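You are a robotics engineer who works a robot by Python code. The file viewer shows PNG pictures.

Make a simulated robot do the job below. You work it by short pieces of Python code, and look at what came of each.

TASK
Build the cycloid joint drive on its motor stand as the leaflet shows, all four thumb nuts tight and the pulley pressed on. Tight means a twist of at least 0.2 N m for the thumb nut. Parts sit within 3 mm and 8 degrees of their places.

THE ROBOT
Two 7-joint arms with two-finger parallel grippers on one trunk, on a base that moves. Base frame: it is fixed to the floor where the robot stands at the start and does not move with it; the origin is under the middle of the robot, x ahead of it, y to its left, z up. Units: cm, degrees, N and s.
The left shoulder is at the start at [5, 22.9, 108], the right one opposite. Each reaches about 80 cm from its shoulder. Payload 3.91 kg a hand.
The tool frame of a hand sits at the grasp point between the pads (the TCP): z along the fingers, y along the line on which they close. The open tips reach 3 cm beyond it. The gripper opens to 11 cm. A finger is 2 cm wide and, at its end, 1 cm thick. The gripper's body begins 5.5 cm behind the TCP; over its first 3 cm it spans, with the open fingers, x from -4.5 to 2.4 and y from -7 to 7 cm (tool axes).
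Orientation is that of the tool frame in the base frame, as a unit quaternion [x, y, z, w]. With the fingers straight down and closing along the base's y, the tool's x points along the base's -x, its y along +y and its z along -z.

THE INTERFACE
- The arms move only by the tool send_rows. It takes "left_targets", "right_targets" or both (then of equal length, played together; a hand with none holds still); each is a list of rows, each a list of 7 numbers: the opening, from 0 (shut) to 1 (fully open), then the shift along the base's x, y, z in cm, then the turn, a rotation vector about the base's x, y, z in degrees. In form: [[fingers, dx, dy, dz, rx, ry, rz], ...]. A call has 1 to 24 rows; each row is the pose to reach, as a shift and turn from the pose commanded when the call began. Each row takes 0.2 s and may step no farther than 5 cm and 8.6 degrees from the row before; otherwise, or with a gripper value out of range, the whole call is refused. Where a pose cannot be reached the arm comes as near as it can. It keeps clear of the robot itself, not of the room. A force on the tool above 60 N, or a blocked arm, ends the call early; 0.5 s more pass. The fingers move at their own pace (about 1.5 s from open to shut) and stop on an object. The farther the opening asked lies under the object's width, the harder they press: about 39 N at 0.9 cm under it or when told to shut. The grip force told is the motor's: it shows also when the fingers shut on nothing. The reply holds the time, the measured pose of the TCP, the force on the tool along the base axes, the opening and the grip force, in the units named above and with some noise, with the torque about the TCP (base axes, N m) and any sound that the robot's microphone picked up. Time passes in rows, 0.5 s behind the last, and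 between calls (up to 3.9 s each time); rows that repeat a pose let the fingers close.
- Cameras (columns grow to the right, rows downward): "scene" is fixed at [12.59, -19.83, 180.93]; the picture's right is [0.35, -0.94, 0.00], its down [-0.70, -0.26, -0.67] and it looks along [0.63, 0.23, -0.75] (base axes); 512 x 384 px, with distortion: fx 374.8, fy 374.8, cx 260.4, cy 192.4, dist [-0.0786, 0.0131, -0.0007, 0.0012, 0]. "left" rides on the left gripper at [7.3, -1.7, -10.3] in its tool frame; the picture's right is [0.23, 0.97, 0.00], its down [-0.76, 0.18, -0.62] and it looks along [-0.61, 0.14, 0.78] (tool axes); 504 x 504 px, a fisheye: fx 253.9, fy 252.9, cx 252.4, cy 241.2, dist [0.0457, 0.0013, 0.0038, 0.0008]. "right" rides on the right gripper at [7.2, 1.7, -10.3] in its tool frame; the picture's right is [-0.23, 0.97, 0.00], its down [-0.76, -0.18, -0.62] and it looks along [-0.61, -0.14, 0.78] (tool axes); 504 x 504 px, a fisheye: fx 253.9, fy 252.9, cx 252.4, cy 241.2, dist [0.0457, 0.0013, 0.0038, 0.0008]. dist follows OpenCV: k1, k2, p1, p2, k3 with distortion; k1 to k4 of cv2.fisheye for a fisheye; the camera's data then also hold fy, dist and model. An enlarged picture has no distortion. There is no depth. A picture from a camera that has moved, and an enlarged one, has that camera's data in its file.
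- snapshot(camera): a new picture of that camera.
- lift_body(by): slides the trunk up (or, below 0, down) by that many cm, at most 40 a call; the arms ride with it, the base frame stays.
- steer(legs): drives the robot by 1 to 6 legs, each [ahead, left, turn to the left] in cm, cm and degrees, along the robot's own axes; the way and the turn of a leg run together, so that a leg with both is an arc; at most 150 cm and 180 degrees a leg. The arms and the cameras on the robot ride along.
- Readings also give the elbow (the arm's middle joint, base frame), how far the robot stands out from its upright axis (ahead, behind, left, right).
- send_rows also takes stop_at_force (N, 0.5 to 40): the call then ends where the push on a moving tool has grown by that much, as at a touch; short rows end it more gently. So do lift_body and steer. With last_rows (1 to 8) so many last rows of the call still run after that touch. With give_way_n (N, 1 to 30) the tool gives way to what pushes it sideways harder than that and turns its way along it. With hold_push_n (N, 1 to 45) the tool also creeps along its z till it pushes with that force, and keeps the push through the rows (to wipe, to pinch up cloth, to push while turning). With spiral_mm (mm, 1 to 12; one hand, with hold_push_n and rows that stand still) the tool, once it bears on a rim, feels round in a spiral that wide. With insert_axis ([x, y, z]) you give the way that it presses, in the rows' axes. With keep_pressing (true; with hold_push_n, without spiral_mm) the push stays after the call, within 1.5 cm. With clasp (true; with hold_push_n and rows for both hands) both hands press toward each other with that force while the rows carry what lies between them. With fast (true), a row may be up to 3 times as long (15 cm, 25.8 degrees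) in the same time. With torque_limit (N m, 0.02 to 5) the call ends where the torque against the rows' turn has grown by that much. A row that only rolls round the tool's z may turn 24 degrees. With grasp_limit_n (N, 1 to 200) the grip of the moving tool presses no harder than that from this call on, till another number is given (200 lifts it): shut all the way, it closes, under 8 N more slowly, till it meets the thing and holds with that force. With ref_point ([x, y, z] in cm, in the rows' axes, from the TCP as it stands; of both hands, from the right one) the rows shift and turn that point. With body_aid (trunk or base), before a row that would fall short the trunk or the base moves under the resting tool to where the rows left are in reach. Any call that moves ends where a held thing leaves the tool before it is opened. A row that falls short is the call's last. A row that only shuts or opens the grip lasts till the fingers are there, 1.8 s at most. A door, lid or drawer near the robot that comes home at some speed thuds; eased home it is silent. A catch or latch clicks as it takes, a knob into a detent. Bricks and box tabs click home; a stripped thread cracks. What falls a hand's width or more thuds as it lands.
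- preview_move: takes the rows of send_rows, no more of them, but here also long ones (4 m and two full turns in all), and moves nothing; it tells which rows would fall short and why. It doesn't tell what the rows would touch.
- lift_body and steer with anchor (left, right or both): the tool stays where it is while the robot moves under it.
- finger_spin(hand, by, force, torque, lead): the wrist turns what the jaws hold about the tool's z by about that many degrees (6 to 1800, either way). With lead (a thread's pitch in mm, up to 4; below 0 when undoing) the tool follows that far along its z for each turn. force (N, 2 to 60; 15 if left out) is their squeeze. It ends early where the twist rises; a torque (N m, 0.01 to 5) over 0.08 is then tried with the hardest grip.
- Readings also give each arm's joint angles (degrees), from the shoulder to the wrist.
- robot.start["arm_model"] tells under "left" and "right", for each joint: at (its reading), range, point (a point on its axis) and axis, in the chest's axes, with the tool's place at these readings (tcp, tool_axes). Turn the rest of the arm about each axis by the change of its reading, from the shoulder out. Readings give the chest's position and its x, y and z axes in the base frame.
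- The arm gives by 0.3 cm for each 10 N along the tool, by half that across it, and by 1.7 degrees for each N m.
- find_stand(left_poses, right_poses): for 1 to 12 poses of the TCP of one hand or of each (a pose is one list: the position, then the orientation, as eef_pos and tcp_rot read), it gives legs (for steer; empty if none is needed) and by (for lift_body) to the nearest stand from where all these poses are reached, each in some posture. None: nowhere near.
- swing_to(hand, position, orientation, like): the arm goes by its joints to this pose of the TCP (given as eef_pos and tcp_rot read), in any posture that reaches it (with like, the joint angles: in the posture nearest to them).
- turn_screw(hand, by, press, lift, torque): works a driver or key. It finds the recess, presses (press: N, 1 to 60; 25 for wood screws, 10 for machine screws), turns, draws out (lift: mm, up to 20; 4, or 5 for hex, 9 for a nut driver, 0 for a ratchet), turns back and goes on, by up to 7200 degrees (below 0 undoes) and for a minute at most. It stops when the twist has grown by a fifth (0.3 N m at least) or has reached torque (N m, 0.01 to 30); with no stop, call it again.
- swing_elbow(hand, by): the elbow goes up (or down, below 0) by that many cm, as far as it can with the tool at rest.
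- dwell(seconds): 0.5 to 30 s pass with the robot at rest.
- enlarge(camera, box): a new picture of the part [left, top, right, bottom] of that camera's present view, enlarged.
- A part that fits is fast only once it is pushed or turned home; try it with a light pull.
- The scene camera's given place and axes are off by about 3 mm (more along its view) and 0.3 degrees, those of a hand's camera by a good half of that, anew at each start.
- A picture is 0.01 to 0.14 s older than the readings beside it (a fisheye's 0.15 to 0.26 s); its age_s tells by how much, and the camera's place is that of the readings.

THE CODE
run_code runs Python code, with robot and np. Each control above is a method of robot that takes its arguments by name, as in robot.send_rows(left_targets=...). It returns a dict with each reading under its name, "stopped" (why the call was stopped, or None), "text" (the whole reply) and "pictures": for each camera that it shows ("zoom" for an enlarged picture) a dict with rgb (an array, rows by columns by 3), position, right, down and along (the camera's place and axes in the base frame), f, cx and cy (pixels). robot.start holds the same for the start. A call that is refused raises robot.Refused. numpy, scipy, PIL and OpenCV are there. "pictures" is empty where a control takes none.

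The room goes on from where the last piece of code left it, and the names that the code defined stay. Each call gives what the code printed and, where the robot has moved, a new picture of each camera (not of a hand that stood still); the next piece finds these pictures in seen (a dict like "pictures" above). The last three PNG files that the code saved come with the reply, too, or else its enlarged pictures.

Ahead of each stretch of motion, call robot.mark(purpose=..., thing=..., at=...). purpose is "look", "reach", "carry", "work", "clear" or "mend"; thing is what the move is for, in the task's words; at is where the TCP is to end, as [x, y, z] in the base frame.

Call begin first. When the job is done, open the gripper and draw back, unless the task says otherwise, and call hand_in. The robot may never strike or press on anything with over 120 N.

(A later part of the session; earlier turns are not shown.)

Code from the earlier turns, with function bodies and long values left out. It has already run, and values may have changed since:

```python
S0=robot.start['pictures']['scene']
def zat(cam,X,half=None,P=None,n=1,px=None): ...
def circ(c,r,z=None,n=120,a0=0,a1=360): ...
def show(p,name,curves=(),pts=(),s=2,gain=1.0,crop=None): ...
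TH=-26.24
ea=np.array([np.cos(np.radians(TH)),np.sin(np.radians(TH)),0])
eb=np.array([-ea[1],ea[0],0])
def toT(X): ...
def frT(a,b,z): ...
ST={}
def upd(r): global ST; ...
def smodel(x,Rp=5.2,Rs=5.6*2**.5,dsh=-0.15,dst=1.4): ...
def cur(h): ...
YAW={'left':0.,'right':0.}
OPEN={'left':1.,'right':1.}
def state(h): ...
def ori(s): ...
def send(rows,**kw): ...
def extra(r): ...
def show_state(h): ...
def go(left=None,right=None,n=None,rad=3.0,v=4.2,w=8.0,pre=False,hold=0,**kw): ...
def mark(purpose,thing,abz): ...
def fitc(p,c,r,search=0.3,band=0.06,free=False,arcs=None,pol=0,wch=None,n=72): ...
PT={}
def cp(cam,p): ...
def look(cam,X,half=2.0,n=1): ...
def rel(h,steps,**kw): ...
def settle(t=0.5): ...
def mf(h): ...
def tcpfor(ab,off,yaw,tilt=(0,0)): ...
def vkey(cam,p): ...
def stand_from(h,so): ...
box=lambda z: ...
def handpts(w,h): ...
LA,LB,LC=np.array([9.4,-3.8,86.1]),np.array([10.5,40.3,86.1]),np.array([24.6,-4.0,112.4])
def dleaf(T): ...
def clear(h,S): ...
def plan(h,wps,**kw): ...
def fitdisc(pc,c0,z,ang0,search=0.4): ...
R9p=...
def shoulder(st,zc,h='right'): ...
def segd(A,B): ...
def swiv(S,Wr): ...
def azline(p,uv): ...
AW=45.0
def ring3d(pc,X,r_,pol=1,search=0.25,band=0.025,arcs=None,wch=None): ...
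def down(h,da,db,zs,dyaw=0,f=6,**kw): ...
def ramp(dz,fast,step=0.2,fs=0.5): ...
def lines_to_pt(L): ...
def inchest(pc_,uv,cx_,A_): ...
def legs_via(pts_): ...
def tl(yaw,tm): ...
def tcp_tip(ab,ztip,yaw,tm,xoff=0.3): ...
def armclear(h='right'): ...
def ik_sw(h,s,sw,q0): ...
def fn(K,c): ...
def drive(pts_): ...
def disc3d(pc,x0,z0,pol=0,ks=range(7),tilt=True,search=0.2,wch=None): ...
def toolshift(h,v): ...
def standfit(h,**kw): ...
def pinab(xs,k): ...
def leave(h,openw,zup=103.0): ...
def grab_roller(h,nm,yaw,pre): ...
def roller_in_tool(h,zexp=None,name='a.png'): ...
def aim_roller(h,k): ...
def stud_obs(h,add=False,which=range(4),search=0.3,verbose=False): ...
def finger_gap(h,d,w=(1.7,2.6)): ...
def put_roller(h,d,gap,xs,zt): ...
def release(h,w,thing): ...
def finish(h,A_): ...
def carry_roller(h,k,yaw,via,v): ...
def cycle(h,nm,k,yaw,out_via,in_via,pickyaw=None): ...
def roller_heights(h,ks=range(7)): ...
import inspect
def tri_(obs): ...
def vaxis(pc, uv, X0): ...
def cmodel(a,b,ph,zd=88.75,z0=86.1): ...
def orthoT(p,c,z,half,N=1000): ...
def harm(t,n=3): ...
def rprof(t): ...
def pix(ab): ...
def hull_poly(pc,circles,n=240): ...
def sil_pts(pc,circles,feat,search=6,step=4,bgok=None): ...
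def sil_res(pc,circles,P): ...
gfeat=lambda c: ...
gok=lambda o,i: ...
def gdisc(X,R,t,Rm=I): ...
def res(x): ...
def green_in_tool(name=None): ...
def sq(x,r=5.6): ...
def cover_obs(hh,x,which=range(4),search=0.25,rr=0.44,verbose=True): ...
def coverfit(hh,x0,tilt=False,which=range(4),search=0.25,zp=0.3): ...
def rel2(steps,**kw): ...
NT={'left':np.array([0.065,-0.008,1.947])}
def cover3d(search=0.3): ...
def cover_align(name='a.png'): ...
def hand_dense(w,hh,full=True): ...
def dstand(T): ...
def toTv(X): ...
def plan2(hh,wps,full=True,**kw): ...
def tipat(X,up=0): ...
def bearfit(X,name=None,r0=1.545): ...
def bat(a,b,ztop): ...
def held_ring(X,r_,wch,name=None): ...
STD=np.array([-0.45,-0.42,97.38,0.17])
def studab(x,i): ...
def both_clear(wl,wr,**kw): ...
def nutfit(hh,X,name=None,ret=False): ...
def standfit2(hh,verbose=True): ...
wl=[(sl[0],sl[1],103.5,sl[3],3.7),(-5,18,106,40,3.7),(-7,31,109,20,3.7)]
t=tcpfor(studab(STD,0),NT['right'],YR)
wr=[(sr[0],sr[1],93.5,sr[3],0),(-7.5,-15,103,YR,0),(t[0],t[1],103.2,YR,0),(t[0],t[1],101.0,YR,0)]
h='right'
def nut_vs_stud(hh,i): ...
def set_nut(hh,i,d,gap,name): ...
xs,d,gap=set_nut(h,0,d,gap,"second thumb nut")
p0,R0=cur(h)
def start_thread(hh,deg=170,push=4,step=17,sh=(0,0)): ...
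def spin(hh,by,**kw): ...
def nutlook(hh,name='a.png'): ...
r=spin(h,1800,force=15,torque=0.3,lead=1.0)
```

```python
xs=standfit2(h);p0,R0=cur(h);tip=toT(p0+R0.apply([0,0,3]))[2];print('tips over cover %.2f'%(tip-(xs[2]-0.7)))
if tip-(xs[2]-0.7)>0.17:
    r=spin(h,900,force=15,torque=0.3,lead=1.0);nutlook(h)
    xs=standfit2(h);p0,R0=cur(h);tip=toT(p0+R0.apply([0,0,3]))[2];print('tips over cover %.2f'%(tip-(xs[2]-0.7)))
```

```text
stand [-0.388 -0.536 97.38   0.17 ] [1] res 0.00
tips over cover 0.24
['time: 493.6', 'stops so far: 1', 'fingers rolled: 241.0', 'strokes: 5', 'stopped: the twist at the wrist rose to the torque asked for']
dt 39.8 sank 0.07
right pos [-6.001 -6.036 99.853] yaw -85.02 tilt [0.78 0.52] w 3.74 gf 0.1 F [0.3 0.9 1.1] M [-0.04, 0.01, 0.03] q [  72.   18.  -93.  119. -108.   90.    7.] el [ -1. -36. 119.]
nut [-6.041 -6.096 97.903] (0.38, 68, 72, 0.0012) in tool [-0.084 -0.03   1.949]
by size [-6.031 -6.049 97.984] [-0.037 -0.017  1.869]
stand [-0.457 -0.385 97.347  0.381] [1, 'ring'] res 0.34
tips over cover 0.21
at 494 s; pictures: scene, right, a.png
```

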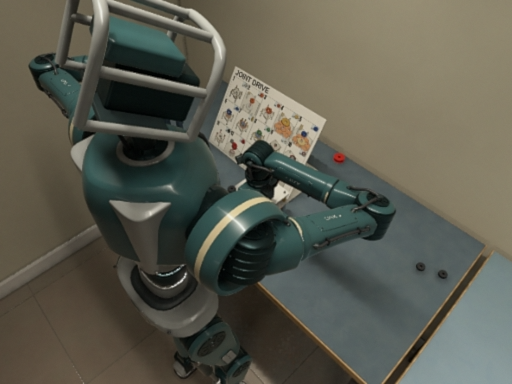

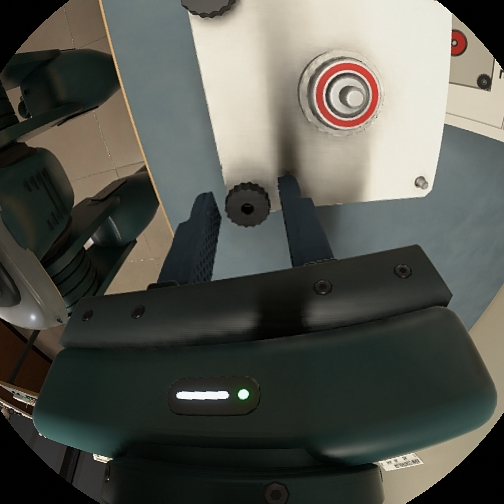

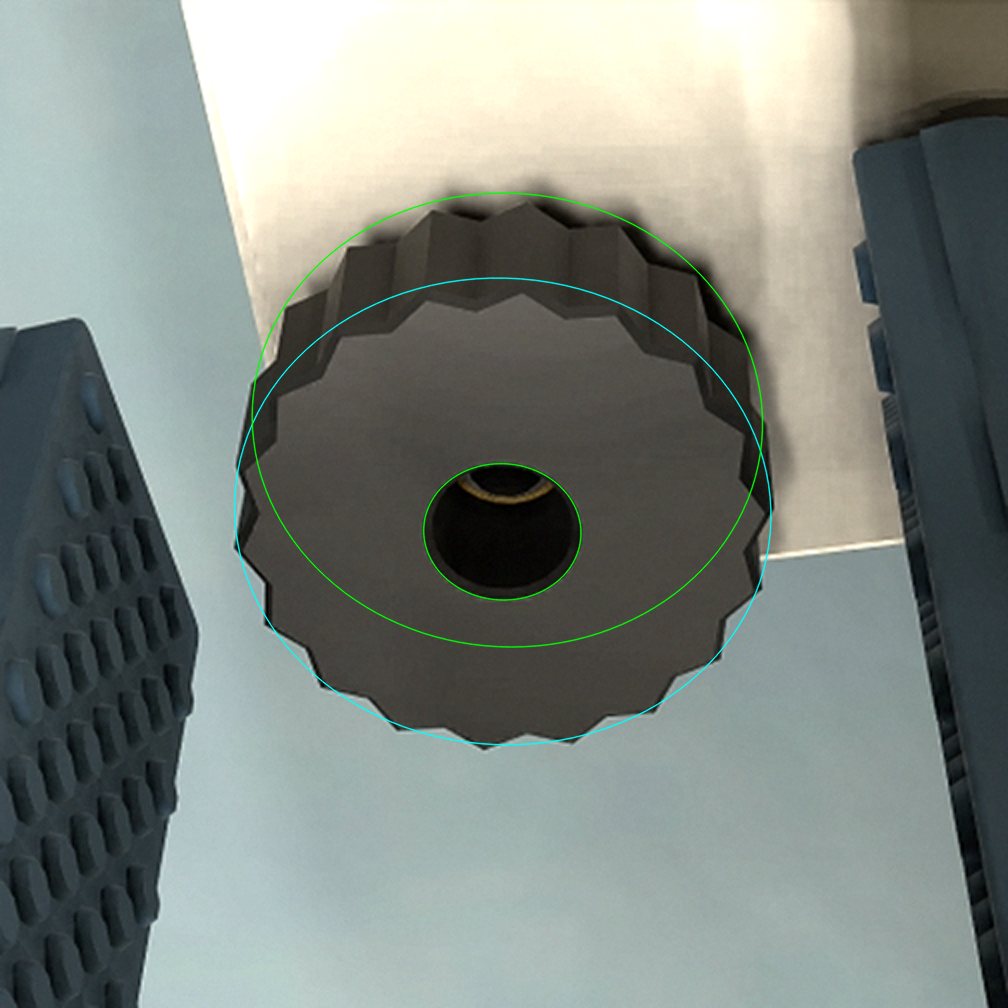

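```python
NUTS=[3,0];YAW['right']=-85.0
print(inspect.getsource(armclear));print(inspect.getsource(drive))
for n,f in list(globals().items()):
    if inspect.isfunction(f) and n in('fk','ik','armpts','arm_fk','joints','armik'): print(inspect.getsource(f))
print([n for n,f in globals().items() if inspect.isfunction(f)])
print(robot.start['arm_model']['right'])
Ps=cp('scene',S0)
for n,ab in(('n3',(19.7,-47.4)),('n4',(22.2,-53.1))):
    p=zat('scene',frT(*ab,87.3),px=22,P=Ps);pc=cp('scene',p)
    c=fitc(pc,frT(*ab,87.32),0.36,search=0.9,band=0.06,free=True,pol=-1);print(n,toT(c),fitc.info);PT[n]=c
    show(pc,'a.png' if n=='n3' else 'b.png',curves=[circ(c,0.36),circ(c,1.28)],gain=1.8,s=1.5)
show(cp('right',R9p),'c.png')
```

```text
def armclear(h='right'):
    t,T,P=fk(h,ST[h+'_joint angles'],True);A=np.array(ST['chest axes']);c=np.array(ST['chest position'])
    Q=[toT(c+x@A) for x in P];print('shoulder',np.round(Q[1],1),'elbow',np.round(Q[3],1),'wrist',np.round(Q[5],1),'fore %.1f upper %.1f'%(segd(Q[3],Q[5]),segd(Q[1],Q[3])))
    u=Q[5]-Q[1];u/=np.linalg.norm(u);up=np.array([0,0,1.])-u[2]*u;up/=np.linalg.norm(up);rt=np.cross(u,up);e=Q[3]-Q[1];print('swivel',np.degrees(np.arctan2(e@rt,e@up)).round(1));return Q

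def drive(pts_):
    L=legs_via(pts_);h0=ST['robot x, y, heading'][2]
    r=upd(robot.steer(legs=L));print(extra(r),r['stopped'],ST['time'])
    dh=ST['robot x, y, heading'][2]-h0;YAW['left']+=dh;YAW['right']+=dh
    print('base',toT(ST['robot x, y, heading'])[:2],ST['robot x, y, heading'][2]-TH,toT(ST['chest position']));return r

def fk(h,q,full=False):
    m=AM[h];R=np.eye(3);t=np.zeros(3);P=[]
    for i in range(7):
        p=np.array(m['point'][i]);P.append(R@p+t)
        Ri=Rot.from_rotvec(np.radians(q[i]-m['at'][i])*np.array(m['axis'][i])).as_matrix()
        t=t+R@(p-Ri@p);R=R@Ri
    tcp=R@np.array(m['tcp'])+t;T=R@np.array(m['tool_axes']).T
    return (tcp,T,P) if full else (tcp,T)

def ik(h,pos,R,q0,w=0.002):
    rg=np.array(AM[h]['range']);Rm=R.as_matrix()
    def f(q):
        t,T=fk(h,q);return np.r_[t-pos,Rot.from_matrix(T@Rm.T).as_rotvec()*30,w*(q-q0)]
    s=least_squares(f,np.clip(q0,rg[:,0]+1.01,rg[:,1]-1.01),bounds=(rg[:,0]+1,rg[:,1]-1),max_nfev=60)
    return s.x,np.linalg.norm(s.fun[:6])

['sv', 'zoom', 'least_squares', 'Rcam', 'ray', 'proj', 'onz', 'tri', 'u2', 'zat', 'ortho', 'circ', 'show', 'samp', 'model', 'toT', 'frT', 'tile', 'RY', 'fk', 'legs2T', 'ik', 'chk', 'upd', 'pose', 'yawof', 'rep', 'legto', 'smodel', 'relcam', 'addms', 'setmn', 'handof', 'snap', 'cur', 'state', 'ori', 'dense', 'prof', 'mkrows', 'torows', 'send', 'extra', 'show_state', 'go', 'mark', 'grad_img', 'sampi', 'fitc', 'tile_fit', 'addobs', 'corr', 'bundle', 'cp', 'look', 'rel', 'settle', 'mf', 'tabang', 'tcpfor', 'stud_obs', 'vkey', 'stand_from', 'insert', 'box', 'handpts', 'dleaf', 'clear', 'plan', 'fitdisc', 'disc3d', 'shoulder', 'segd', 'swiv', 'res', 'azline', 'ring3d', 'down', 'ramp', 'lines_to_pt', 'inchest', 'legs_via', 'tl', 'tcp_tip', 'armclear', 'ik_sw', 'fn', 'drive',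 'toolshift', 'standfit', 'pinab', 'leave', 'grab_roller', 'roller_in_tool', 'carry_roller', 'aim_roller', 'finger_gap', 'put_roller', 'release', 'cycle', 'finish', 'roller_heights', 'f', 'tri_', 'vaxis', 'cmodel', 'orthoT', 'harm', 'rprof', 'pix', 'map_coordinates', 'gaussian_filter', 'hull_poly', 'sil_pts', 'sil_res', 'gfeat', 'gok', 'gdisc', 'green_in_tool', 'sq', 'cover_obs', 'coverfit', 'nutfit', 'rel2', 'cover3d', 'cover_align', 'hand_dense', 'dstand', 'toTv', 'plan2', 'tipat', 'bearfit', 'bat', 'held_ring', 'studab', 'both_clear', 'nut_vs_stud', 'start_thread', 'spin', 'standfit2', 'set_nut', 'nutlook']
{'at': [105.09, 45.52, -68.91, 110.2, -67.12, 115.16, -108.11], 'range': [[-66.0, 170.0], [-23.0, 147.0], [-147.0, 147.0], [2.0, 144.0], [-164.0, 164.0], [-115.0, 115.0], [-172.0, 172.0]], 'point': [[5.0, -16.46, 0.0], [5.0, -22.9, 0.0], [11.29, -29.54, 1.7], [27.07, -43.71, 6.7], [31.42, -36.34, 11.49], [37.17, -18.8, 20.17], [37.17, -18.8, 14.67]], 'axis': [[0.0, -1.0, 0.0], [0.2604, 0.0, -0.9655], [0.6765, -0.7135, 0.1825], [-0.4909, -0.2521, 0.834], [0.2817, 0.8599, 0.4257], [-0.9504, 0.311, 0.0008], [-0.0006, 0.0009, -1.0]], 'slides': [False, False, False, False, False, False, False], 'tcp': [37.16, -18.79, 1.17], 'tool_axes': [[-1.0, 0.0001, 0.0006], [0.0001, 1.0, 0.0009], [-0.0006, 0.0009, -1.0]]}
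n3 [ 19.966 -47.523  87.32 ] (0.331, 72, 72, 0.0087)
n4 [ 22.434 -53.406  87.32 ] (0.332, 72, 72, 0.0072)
at 494 s; pictures: a.png, b.png, c.png
```

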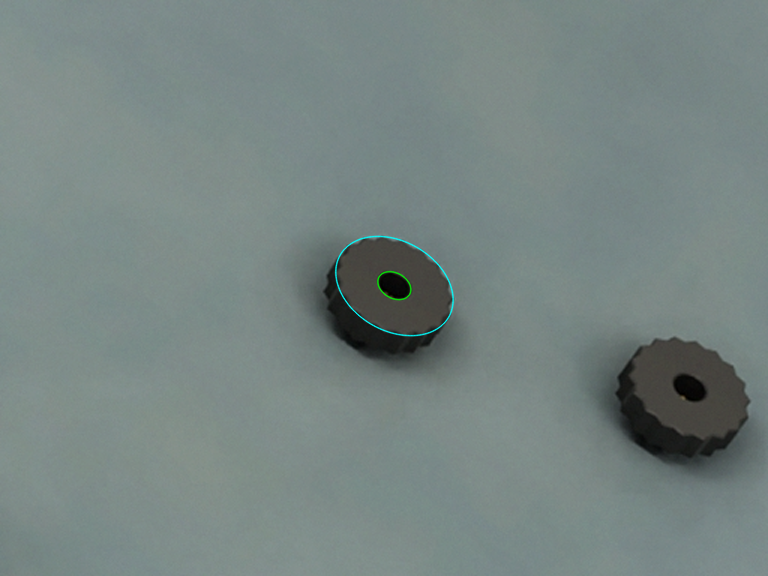

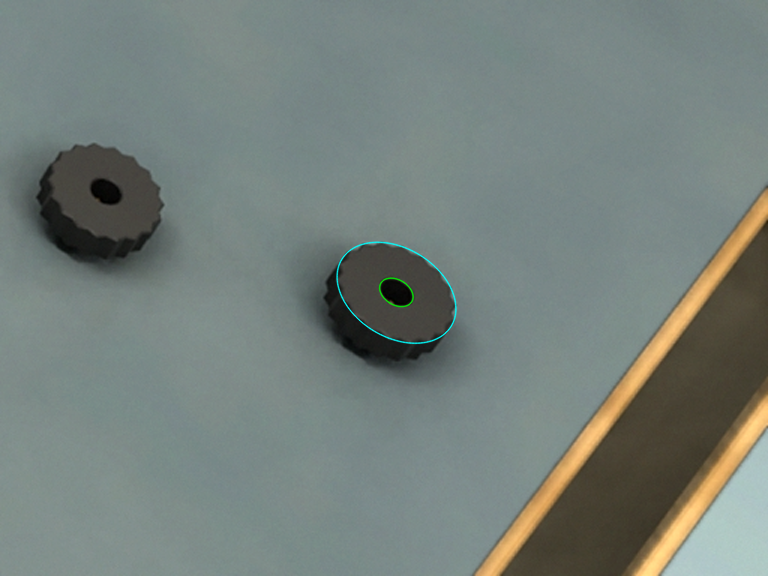

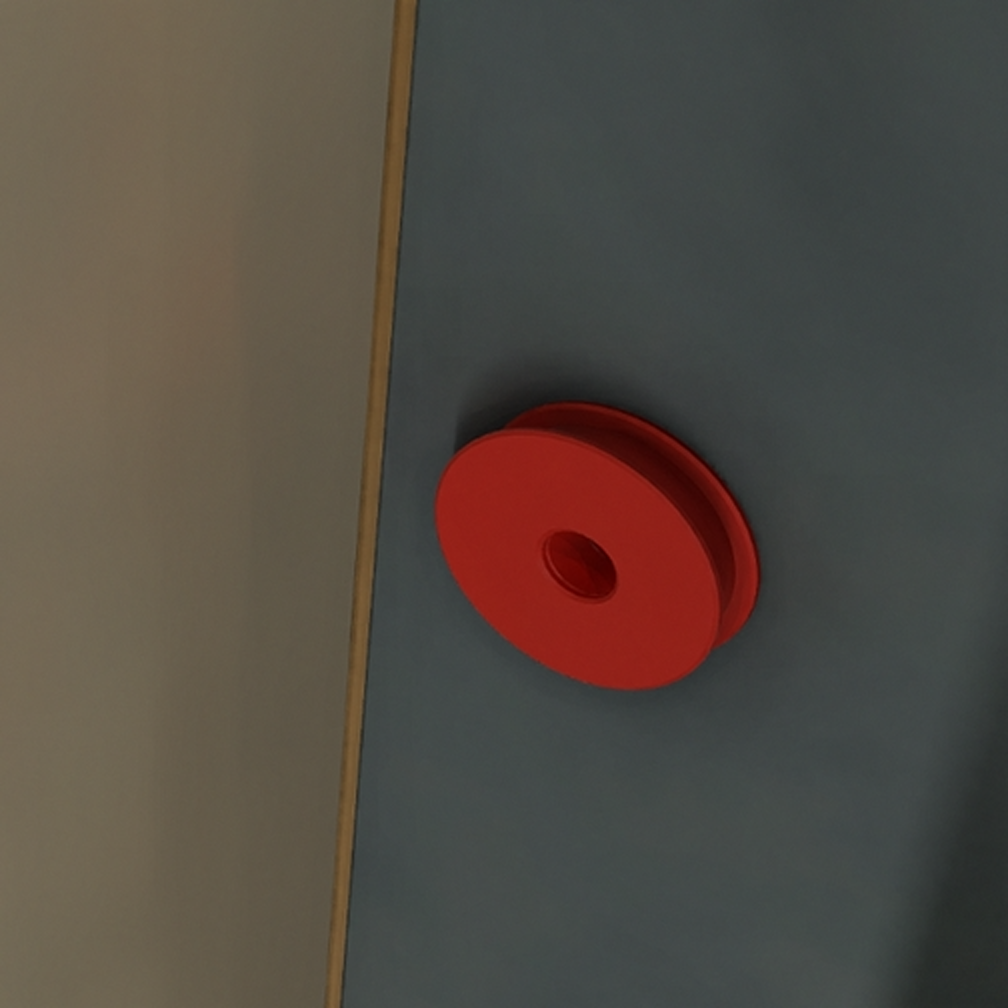

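```python
print(LA,LB,LC)
pP=cp('right',R9p);print(toT(pP['position']))
p=zat('scene',PT['pulley'],px=22,P=Ps);pS2=cp('scene',p)
for z in(87.4,87.7):
    for pc_ in(pP,pS2):
        c=fitc(pc_,frT(38.6,-2.5,z),0.5,search=0.6,band=0.06,free=True,pol=-1);i1=fitc.info
        c2=fitc(pc_,c,1.8,search=0.1,band=0.2,free=True,pol=1);print(z,toT(c),i1,toT(c2),fitc.info)
show(pS2,'a.png',curves=[circ(c,i1[0]),circ(c2,fitc.info[0]),circ(frT(*toT(c2)[:2],86.1),fitc.info[0])],gain=1.5)
Ls=zat('scene',frT(20,0,98),px=70,P=Ps);show(cp('scene',Ls),'b.png')
```

```text
[ 9.4 -3.8 86.1] [10.5 40.3 86.1] [ 24.6  -4.  112.4]
[ 26.974 -20.977 116.221]
87.4 [38.754 -2.158 87.4  ] (0.525, 72, 72, 0.0044) [38.753 -2.164 87.4  ] (2.004, 57, 72, 0.0112)
87.4 [38.862 -2.092 87.4  ] (0.521, 72, 72, 0.0062) [38.868 -2.077 87.4  ] (2.048, 63, 72, 0.0168)
87.7 [38.631 -2.354 87.7  ] (0.52, 72, 72, 0.0043) [38.63 -2.36 87.7 ] (1.983, 57, 72, 0.0109)
87.7 [38.571 -2.263 87.7  ] (0.519, 72, 72, 0.0059) [38.575 -2.247 87.7  ] (2.041, 63, 72, 0.0179)
at 494 s; pictures: a.png, b.png
```

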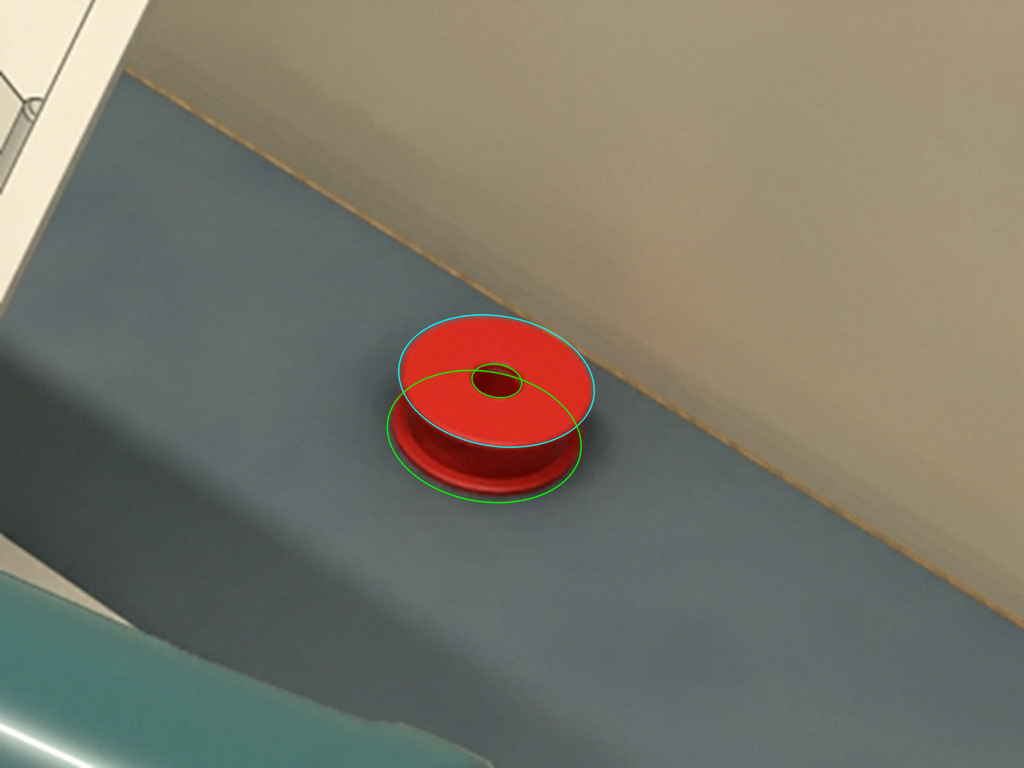

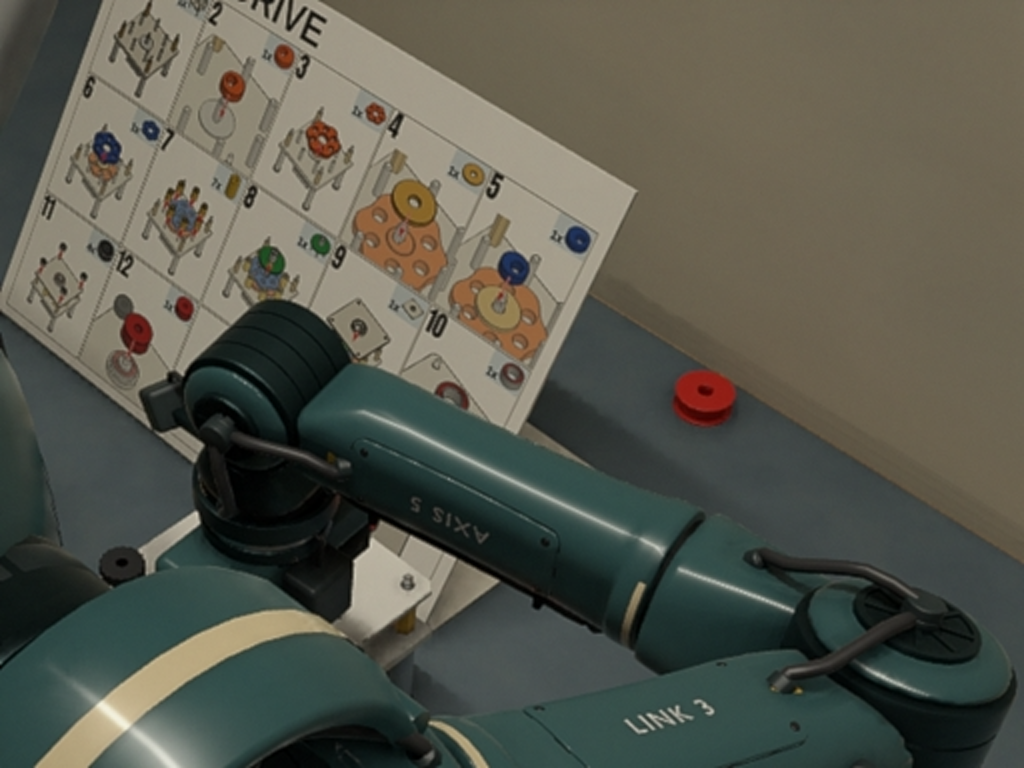

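```python
PU=np.array([38.73,-2.2,87.5])
def virt(st,zc):
    hd=np.radians(st[2]+TH);A=np.array([[np.cos(hd),np.sin(hd),0],[-np.sin(hd),np.cos(hd),0],[0,0,1]]);return A,frT(st[0]+0.0,st[1]+0.2,zc)
def ikv(st,zc,s,sw,q0):
    keep=(ST['chest axes'],ST['chest position']);A,c=virt(st,zc);ST['chest axes'],ST['chest position']=A,c
    try: return ik_sw('right',np.array(s,float),sw,np.array(q0,float))
    finally: ST['chest axes'],ST['chest position']=keep
print(toT(ST['chest position']),ST['chest axes'],virt((-35.45,-6.3,1.2),128)[0].round(3));armclear('right')
# hand clearance at the pulley
for yw in(0,15,30,45):
    for tm in(0,8,14,20):
        ta,tb=tl(yw,tm);Rm_=ori([0,0,0,yw,0,ta,tb]);tcp=frT(PU[0],PU[1],86.45)-Rm_.apply([0,0,3]);T=toTv(tcp+Rm_.apply(hand_dense(5.4,'right')))
        print(yw,tm,'leaf %.1f wall %.1f'%(dleaf(T).min(),AW-T[:,0].max()),'wrist',toT(tcp-Rm_.apply([0,0,19])).round(1),end=' | ')
    print()
```

```text
[-35.481  -6.096 128.23 ] [[0.9051, -0.4252, 0.0], [0.4252, 0.9051, 0.0], [0.0, 0.0, 1.0]] [[ 0.906 -0.423  0.   ]
 [ 0.423  0.906  0.   ]
 [ 0.     0.     1.   ]]
shoulder [-30.1 -28.9 128.2] elbow [ -1.3 -36.1 118.9] wrist [ -5.8  -6.4 118.8] fore 29.6 upper 41.1
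swivel 100.5
0 0 leaf 8.3 wall 1.5 wrist [ 38.7  -2.2 108.4] | 0 8 leaf 5.6 wall 3.0 wrist [ 35.7  -2.2 108.2] | 0 14 leaf 2.6 wall 4.0 wrist [ 33.4  -2.2 107.8] | 0 20 leaf 0.3 wall 4.9 wrist [ 31.2  -2.2 107.1] | 
15 0 leaf 7.7 wall 0.2 wrist [ 38.7  -2.2 108.4] | 15 8 leaf 5.7 wall 1.4 wrist [ 35.8  -3.  108.2] | 15 14 leaf 2.9 wall 2.3 wrist [ 33.6  -3.6 107.8] | 15 20 leaf 0.6 wall 3.3 wrist [ 31.5  -4.1 107.1] | 
30 0 leaf 7.8 wall -0.9 wrist [ 38.7  -2.2 108.4] | 30 8 leaf 6.1 wall 0.1 wrist [ 36.1  -3.7 108.2] | 30 14 leaf 3.7 wall 1.0 wrist [ 34.1  -4.9 107.8] | 30 20 leaf 1.7 wall 1.8 wrist [ 32.2  -6.  107.1] | 
45 0 leaf 8.8 wall -1.6 wrist [ 38.7  -2.2 108.4] | 45 8 leaf 6.7 wall -0.7 wrist [ 36.6  -4.4 108.2] | 45 14 leaf 5.1 wall -0.0 wrist [ 35.   -6.  107.8] | 45 20 leaf 4.0 wall 0.7 wrist [ 33.4  -7.5 107.1] |
at 494 s; pictures: none, as the robot has not moved
```

```python
def pul_pose(yw,tm,zt=86.4):
    ta,tb=tl(yw,tm);Rm_=ori([0,0,0,yw,0,ta,tb]);tcp=frT(PU[0],PU[1],zt)-Rm_.apply([0,0,3]);return np.r_[toT(tcp),yw,5.4,ta,tb],toT(tcp-Rm_.apply([0,0,19]))
for yw,tm in((5,8),(20,12),(30,17)):
    s,Wr=pul_pose(yw,tm);print('yaw',yw,'tilt',tm,Wr.round(1))
    for st in((-40,-12,50),(-40,-20,50),(-38.9,-15,65),(-38.9,-24,65),(-38.2,-22,75),(-38.2,-30,75),(-37.4,-25,86),(-37.4,-34,86)):
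        o=[]
        for zc in(128,121,114):
            S_=shoulder(st,zc);w=swiv(S_,Wr)
            if w is None or w[0]>60.3: o.append('   --      ');continue
            o.append('L%.1f f%.1f/%.1f'%(w[0],segd(w[1][3][1],Wr),segd(w[1][5][1],Wr)))
        print('  ',st,S_[:2].round(1),o,'stand %.0f'%np.hypot(*(S_[:2]-STD[:2])))
```

```text
yaw 5 tilt 8 [ 35.7  -2.5 108.2]
   (-40, -12, 50) [-19.2 -22.9] ['   --      ', 'L60.0 f4.3/4.8', 'L58.9 f5.2/6.0'] stand 29
   (-40, -20, 50) [-19.2 -30.9] ['   --      ', '   --      ', '   --      '] stand 36
   (-38.9, -15, 65) [-16.  -20.1] ['L58.1 f5.4/5.6', 'L56.1 f6.0/6.7', 'L55.0 f6.4/7.5'] stand 25
   (-38.9, -24, 65) [-16.  -29.1] ['   --      ', 'L59.6 f5.8/6.3', 'L58.5 f6.5/7.3'] stand 33
   (-38.2, -22, 75) [-14.8 -23.1] ['L58.0 f6.0/6.2', 'L56.0 f6.6/7.3', 'L54.8 f7.0/8.0'] stand 27
   (-38.2, -30, 75) [-14.8 -31.1] ['   --      ', 'L59.4 f6.3/6.8', 'L58.3 f7.0/7.8'] stand 34
   (-37.4, -25, 86) [-14.2 -21.6] ['L57.0 f6.3/6.5', 'L54.9 f6.8/7.5', 'L53.7 f7.1/8.2'] stand 25
   (-37.4, -34, 86) [-14.2 -30.6] ['   --      ', 'L58.7 f6.6/7.2', 'L57.6 f7.2/8.1'] stand 33
yaw 20 tilt 12 [ 34.4  -3.8 107.9]
   (-40, -12, 50) [-19.2 -22.9] ['   --      ', 'L58.5 f5.5/6.2', 'L57.3 f6.1/7.0'] stand 29
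   (-40, -20, 50) [-19.2 -30.9] ['   --      ', '   --      ', '   --      '] stand 36
   (-38.9, -15, 65) [-16.  -20.1] ['L56.7 f6.1/6.5', 'L54.6 f6.6/7.3', 'L53.4 f6.9/7.9'] stand 25
   (-38.9, -24, 65) [-16.  -29.1] ['L60.0 f5.7/6.1', 'L58.0 f6.7/7.4', 'L56.8 f7.2/8.1'] stand 33
   (-38.2, -22, 75) [-14.8 -23.1] ['L56.6 f6.6/7.0', 'L54.5 f7.1/7.8', 'L53.2 f7.4/8.4'] stand 27
   (-38.2, -30, 75) [-14.8 -31.1] ['L59.8 f6.2/6.5', 'L57.8 f7.1/7.7', 'L56.6 f7.6/8.4'] stand 34
   (-37.4, -25, 86) [-14.2 -21.6] ['L55.6 f6.8/7.2', 'L53.4 f7.2/7.9', 'L52.2 f7.4/8.4'] stand 25
   (-37.4, -34, 86) [-14.2 -30.6] ['L59.1 f6.5/6.9', 'L57.1 f7.3/8.0', 'L55.9 f7.7/8.6'] stand 33
yaw 30 tilt 17 [ 33.2  -5.4 107.4]
   (-40, -12, 50) [-19.2 -22.9] ['L58.9 f6.0/6.4', 'L56.9 f6.7/7.4', 'L55.6 f7.2/7.9'] stand 29
   (-40, -20, 50) [-19.2 -30.9] ['   --      ', 'L59.8 f6.7/7.1', 'L58.6 f7.3/7.8'] stand 36
   (-38.9, -15, 65) [-16.  -20.1] ['L55.3 f6.9/7.4', 'L53.1 f7.3/8.1', 'L51.8 f7.6/8.5'] stand 25
   (-38.9, -24, 65) [-16.  -29.1] ['L58.4 f7.0/7.5', 'L56.3 f7.6/8.3', 'L55.0 f8.0/8.7'] stand 33
   (-38.2, -22, 75) [-14.8 -23.1] ['L55.1 f7.3/7.8', 'L52.9 f7.7/8.4', 'L51.5 f8.0/8.8'] stand 27
   (-38.2, -30, 75) [-14.8 -31.1] ['L58.1 f7.3/7.8', 'L56.1 f7.9/8.5', 'L54.8 f8.2/8.9'] stand 34
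   (-37.4, -25, 86) [-14.2 -21.6] ['L54.1 f7.4/7.9', 'L51.9 f7.8/8.5', 'L50.5 f8.0/8.8'] stand 25
   (-37.4, -34, 86) [-14.2 -30.6] ['L57.5 f7.5/8.0', 'L55.3 f8.0/8.6', 'L54.0 f8.3/9.0'] stand 33
at 494 s; pictures: none, as the robot has not moved
```

```python
q0=np.array(ST['right_joint angles'])
tg={'n3':(19.97,-47.5,89.3),'n4':(22.4,-53.4,89.3),'n4up':(22.4,-53.4,98),'s1':(5.15,-6,101),'s2':(5.15,5.2,101),'ctr':(-0.45,-0.42,104)}
for st,zc in(((-35.45,-6.3,1.2),122),((-38.2,-24,75),128),((-39,-20,62),124)):
    print(st,zc)
    for k,x in tg.items():
        for yw in((-60,) if st[2]<10 else (-30,)):
            q,e,w,Q=ikv(st,zc,[*x,yw,4,0,0],85,q0);print('  ',k,yw,q.round(0),'err %.2f sw %.0f'%(e,w),'elbow',Q[3].round(0),'L %.1f'%np.linalg.norm(Q[5]-Q[1]),'fore %.1f'%segd(Q[3],Q[5]))
    if st[2]>10:
        s,Wr=pul_pose(20,12);q,e,w,Q=ikv(st,zc,s,85,q0);print('   pulley',q.round(0),'err %.2f sw %.0f'%(e,w),Q[3].round(0),'fore %.1f'%segd(Q[3],Q[5]))
```

```text
(-35.45, -6.3, 1.2) 122
   n3 -60 [  74.   50.  -89.   59.  -93.   75. -109.] err 0.00 sw 85 elbow [ -9. -51. 116.] L 55.0 fore 43.4
   n4 -60 [  75.   43.  -88.   35.  -89.   76. -127.] err 0.00 sw 85 elbow [ -6. -48. 116.] L 59.4 fore 48.4
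   n4up -60 [  86.   48.  -93.   44.  -87.   84. -123.] err 0.00 sw 85 elbow [ -7. -50. 120.] L 58.0 fore 49.4
   s1 -60 [ 92.  17. -96. 101. -89.  84. -35.] err 0.00 sw 85 elbow [  0. -36. 123.] L 42.0 fore 20.7
   s2 -60 [ 91.  -3. -95.  81. -88.  85. -35.] err 0.00 sw 85 elbow [  1. -24. 123.] L 49.0 fore 20.8
   ctr -60 [ 95.   8. -93. 103. -86.  87. -24.] err 0.00 sw 85 elbow [  1. -30. 124.] L 41.0 fore 26.9
(-38.2, -24, 75) 128
   n3 -30 [  95.  146. -126.   88.  -93.   57. -131.] err 0.94 sw 67 elbow [ -3. -54. 125.] L 46.6 fore 43.0
   n4 -30 [  49.  116. -146.   81. -163.  -25.  -22.] err 2.30 sw -4 elbow [ 10. -42. 135.] L 49.0 fore 45.3
   n4up -30 [  85.  146. -114.   79.  -80.   66. -145.] err 1.63 sw 66 elbow [ -3. -54. 129.] L 49.6 fore 49.2
   s1 -30 [ 117.   96. -134.  132. -103.   79.  -37.] err 0.00 sw 85 elbow [ 15. -34. 126.] L 28.6 fore 20.6
   s2 -30 [ 79.  73. -93. 113. -98.  79. -34.] err 0.00 sw 85 elbow [ 16. -22. 126.] L 37.0 fore 18.0
   ctr -30 [  90.   79. -101.  131.  -97.   82.  -22.] err 0.00 sw 85 elbow [ 16. -25. 128.] L 28.8 fore 22.7
   pulley [  37.   69.  -52.   49. -101.   59. -147.] err 0.00 sw 85 [ 15. -24. 119.] fore 6.9
(-39, -20, 62) 124
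   n3 -30 [ 104.  139. -117.   93. -102.   73. -130.] err 0.00 sw 85 elbow [ -8. -55. 118.] L 45.0 fore 43.4
   n4 -30 [ 106.  137. -116.   78.  -98.   73. -143.] err 0.00 sw 85 elbow [ -6. -55. 117.] L 50.0 fore 49.3
   n4up -30 [  94.  138. -102.   84.  -92.   80. -142.] err 0.00 sw 85 elbow [ -7. -56. 122.] L 48.0 fore 49.5
   s1 -30 [  96.   81. -105.  129.  -95.   82.  -40.] err 0.00 sw 85 elbow [ 13. -35. 124.] L 29.8 fore 20.6
   s2 -30 [ 91.  60. -99. 110. -92.  83. -38.] err 0.00 sw 85 elbow [ 14. -23. 124.] L 38.3 fore 18.2
   ctr -30 [  99.   66. -102.  128.  -90.   85.  -26.] err 0.00 sw 85 elbow [ 15. -26. 126.] L 30.3 fore 23.1
   pulley [  64.   58.  -79.   45.  -98.   63. -150.] err 0.00 sw 85 [ 14. -24. 117.] fore 6.8
at 494 s; pictures: none, as the robot has not moved
```

```python
h='right';sr=state(h)[0];N3=toT(PT['n3'])
wr=[(sr[0],sr[1],103.6,sr[3],3.75),(2,-20,103,-76,4.6),(N3[0],N3[1],95.5,-60,4.6),(N3[0],N3[1],90.1,-60,4.6)]
plan2(h,wr,rad=2.2,v=4.4)
```

```text
leaflet [16.7 17.4 16.8 16.3 16.5 17.1 18.1 18.4 19.3 21.  23.3 26.1 29.2 31.8 32.8 32.8] 
stand [ 0.7  2.2  3.1  4.6  7.3 10.5 13.7 16.1 17.6 19.8 22.5 25.7 29.1 31.7 32.2 32.1] 
wall 17.1
N 16 every row is in reach
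at 494 s; pictures: scene
```

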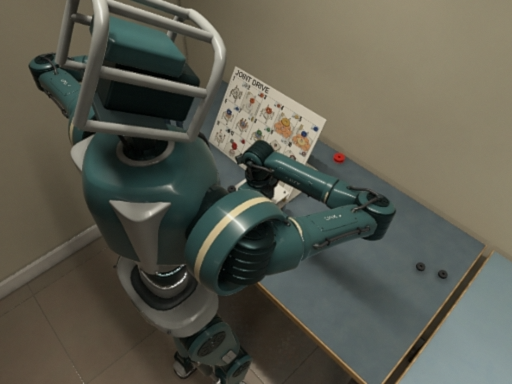

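```python
mark("reach","third thumb nut",(N3[0],N3[1],89.35))
go(right=wr,rad=2.2,v=4.4);settle()
def nut3d(hh,X,name='a.png'):
    p=look(hh,X,1.8);pc=cp(hh,p)
    c=fitc(pc,X,0.36,search=0.6,band=0.04,free=True,pol=-1)
    c=fitc(pc,c,0.378,search=0.04,band=0.014,free=True,pol=-1);inf=fitc.info
    c3=pc['position']+(c-pc['position'])*0.378/inf[0];p0,R0=cur(hh)
    print('nut',toT(c),inf,'in tool',R0.inv().apply(c-p0),'by size',toT(c3),R0.inv().apply(c3-p0))
    show(pc,name,curves=[circ(c,inf[0]),circ(c-[0,0,0.08],1.28)],gain=1.6);return c,c3
c,c3=nut3d(h,frT(N3[0],N3[1],87.32))
print(toT(ST['chest position']))
```

```text
>> right joints allow a turn about the tool's z of: [280.0, -60.0] | stops so far: 1
right pos [ 20.059 -47.674  90.083] yaw -59.87 tilt [-0.23 -0.06] w 4.64 gf 0.0 F [ 0.1 -0.2 -0.5] M [-0.02, -0.01, 0.01] q [  67.   45.  -87.   50.  -94.   70. -113.] el [ -8. -49. 120.]
nut [ 19.813 -47.642  87.32 ] (0.378, 71, 72, 0.0011) in tool [ 0.154 -0.192  2.788] by size [ 19.813 -47.642  87.32 ] [ 0.154 -0.192  2.788]
[-35.5    -6.171 128.32 ]
at 498 s; pictures: scene, right, a.png
```

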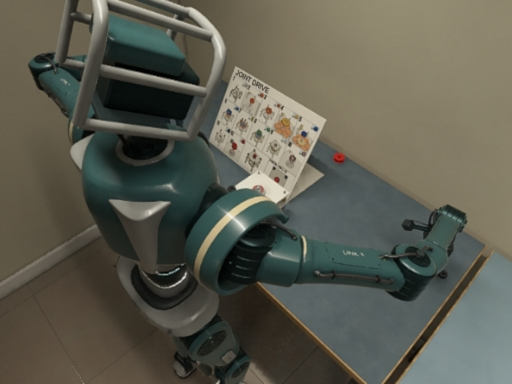

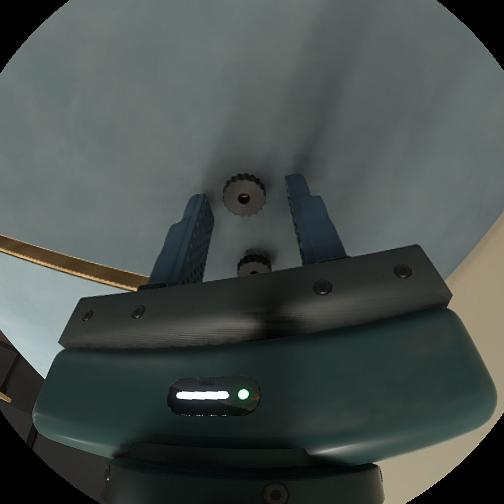

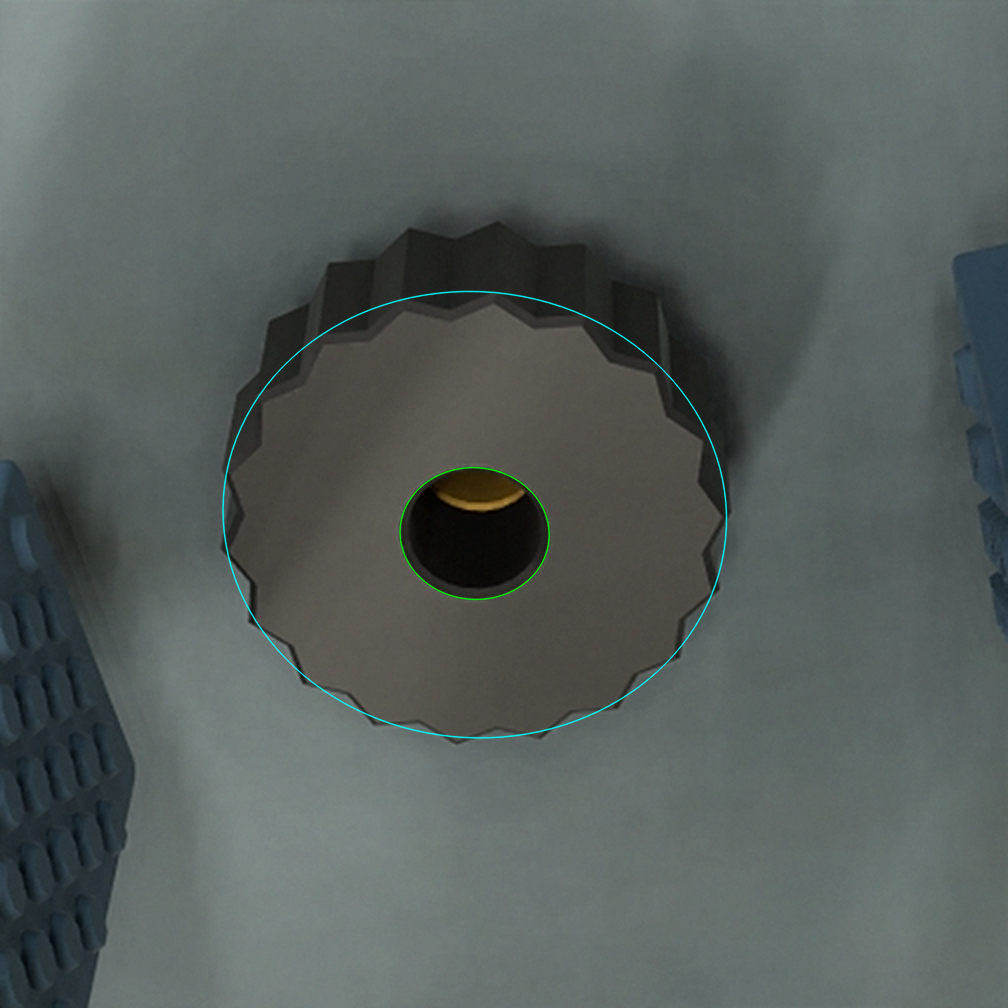

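```python
def grab_nut(hh,c,c3):
    p0,R0=cur(hh);v=R0.inv().apply((c+c3)/2-p0);d=toolshift(hh,[v[0],v[1],0]);dz=-(v[2]-2.05)
    r=rel(hh,[(4.0,d[0]*0.7,d[1]*0.7,dz/2),(3.3,d[0],d[1],dz),(3.3,d[0],d[1],dz),(0,d[0],d[1],dz)],grasp_limit_n=30)
    settle();c,c3=nut3d(hh,c);p0,R0=cur(hh);NT[hh]=R0.inv().apply((c+c3)/2-p0);print(NT[hh],mf(hh))
grab_nut(h,c,c3)
sr=state(h)[0];YR=-35;t=tcpfor(studab(STD,1),NT[h],YR)
wr=[(sr[0],sr[1],94.5,sr[3],0),(9,-17,103.2,-41,0),(t[0],t[1],103.4,YR,0),(t[0],t[1],101.1,YR,0)]
plan2(h,wr,rad=2.0,v=4.2)
```

```text
dt 1.2 stops so far: 1
right pos [ 19.781 -47.645  89.364] yaw -59.84 tilt [-0.16 -0.08] w 2.49 gf 21.9 F [ 0.5 -0.1  0.4] M [-0.01, 0.02, -0.01] q [  67.   45.  -87.   50.  -94.   69. -113.] el [ -8. -49. 119.]
nut [ 19.755 -47.606  87.32 ] (0.377, 68, 72, 0.0009) in tool [ 0.053 -0.002  2.044] by size [ 19.76  -47.624  87.287] [ 0.034 -0.007  2.076]
[ 0.043 -0.005  2.06 ] [ 0.06  0.27 -0.01]
leaflet [32.9 32.9 30.8 27.4 24.2 21.5 19.2 16.8 13.9 11.9 10.2  8.3  7.9  8.   7.4] 
stand [32.1 32.3 30.5 26.9 23.6 20.5 18.  16.1 14.3 10.5  6.9  4.   2.9  2.   1.1] 
wall 17.3
N 15 every row is in reach
at 500 s; pictures: scene, right, a.png
```

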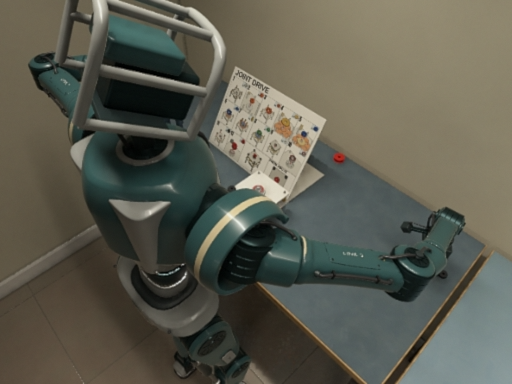

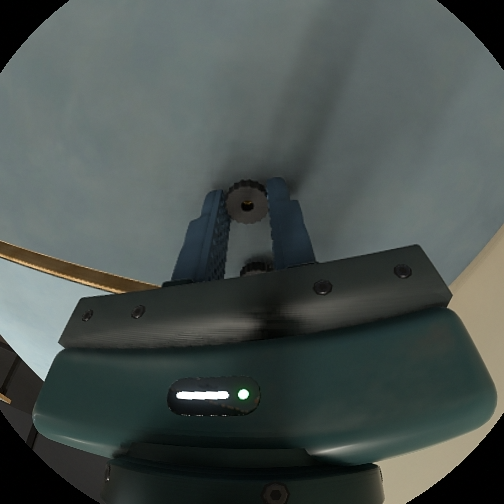

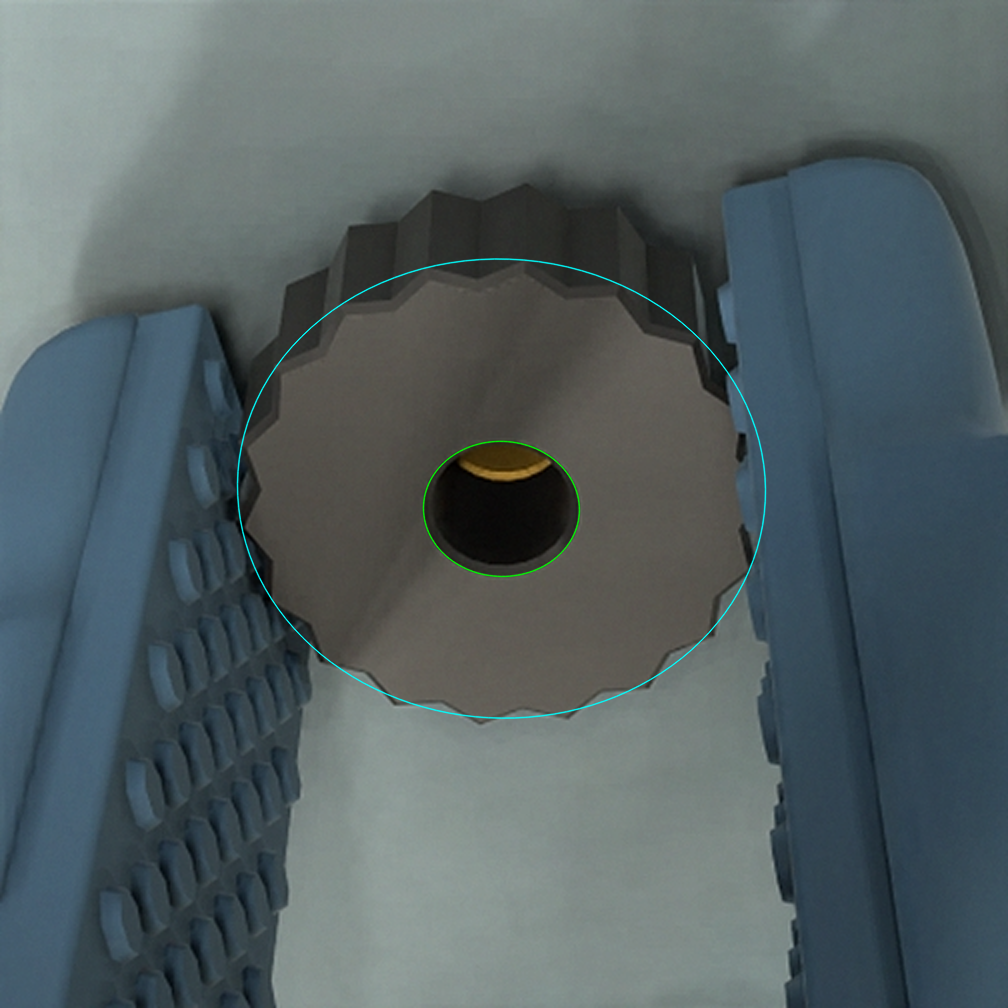

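```python
mark("carry","third thumb nut",(t[0],t[1],100.5))
go(right=wr,rad=2.0,v=4.2);settle()
xs,d,gap=nut_vs_stud(h,1)
p0,R0=cur(h);c,c3=nut3d(h,p0+R0.apply(NT[h]))
print([ (i,(toT(nutfit(h,smodel(xs,dst=0)[8+i]+[0,0,0.55])[0])-np.r_[studab(xs,i),xs[2]]).round(2)) for i in (0,)])
```

```text
>> right joints allow a turn about the tool's z of: [240.0, -110.0] | stops so far: 1
right pos [  5.145  -5.914 101.027] yaw -34.98 tilt [-0.07  0.01] w 2.44 gf 26.7 F [ 0.  -0.1 -0.1] M [0.04, 0.0, 0.03] q [  78.   17.  -90.   98. -102.   88.  -62.] el [ -0. -35. 122.]
stand [-0.514 -0.471 97.379  0.373] [2, 'n0', 'ring'] res 0.83
offset [ 0.02  -0.111] nut bottom over stud top 0.40
nut [ 5.093 -5.917 98.982] (0.379, 69, 72, 0.0022) in tool [ 0.054 -0.006  2.06 ] by size [ 5.081 -5.902 99.014] [ 0.073 -0.001  2.027]
nut [-6.078 -6.109 97.929] (0.369, 50, 72, 0.0032) in tool [ 9.094 -6.571  3.12 ]
[(0, array([-0.  , -0.  ,  0.55]))]
at 503 s; pictures: scene, right, a.png
```

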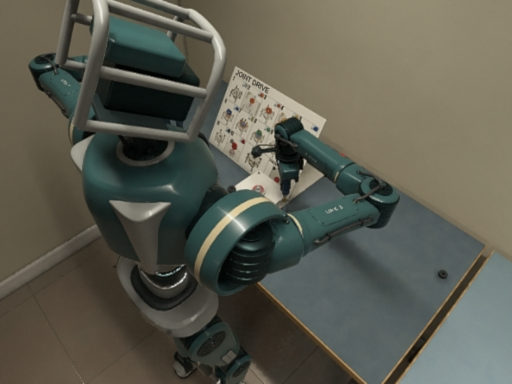

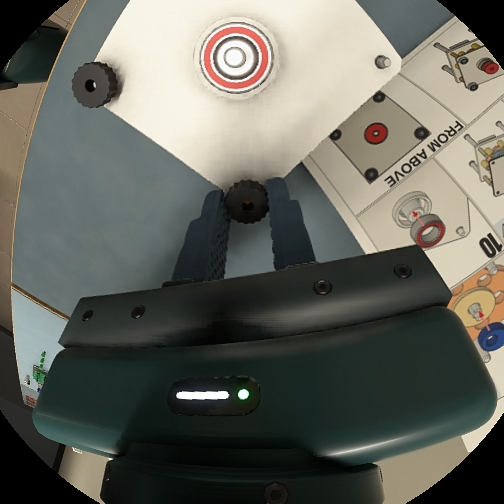

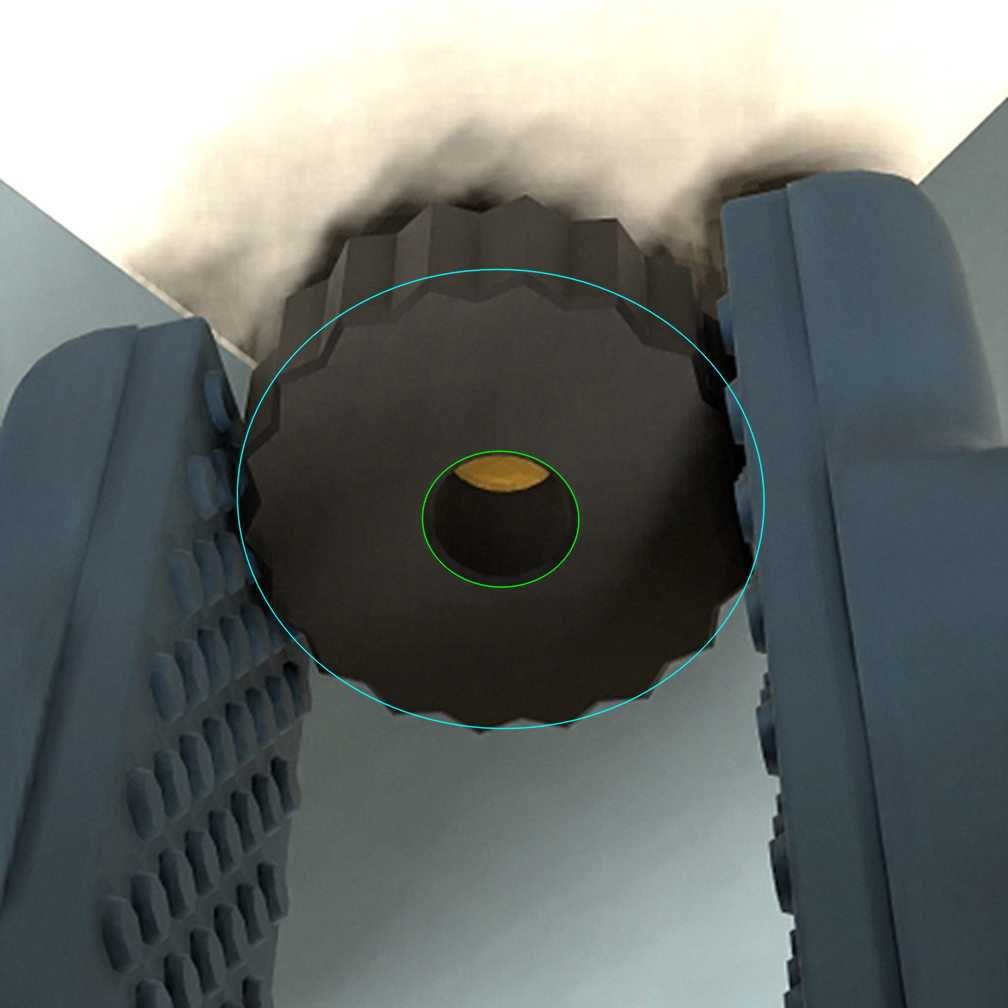

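```python
NT[h]=np.array([0.05,-0.005,2.055])
xs,d,gap=set_nut(h,1,d,gap,"third thumb nut")
p0,R0=cur(h);c,c3=nut3d(h,p0+R0.apply(NT[h]))
```

```text
dt 2.0 stops so far: 1 | stopped in row 8 (right hand): the force on the tool changed by as much as was asked; the commanded pose now lies on the row's line, as far along as the tool got
right pos [  5.265  -6.034 100.595] yaw -35.04 tilt [0.06 0.01] w 2.44 gf 26.9 F [ 0.6 -0.1  0.4] M [-0.01, -0.02, 0.02] q [  77.   17.  -91.   98. -103.   87.  -62.] el [ -0. -35. 121.]
went 0.44 [ 0.57 -0.87  0.42]
stand [-0.432 -0.434 97.468  0.313] [2, 'ring'] res 0.33
offset [-0.023  0.003] nut bottom over stud top -0.12
nut [ 5.205 -5.993 98.546] (0.378, 67, 72, 0.0021) in tool [ 0.071 -0.003  2.055] by size [ 5.205 -5.993 98.546] [ 0.071 -0.003  2.055]
at 506 s; pictures: scene, right, a.png
```

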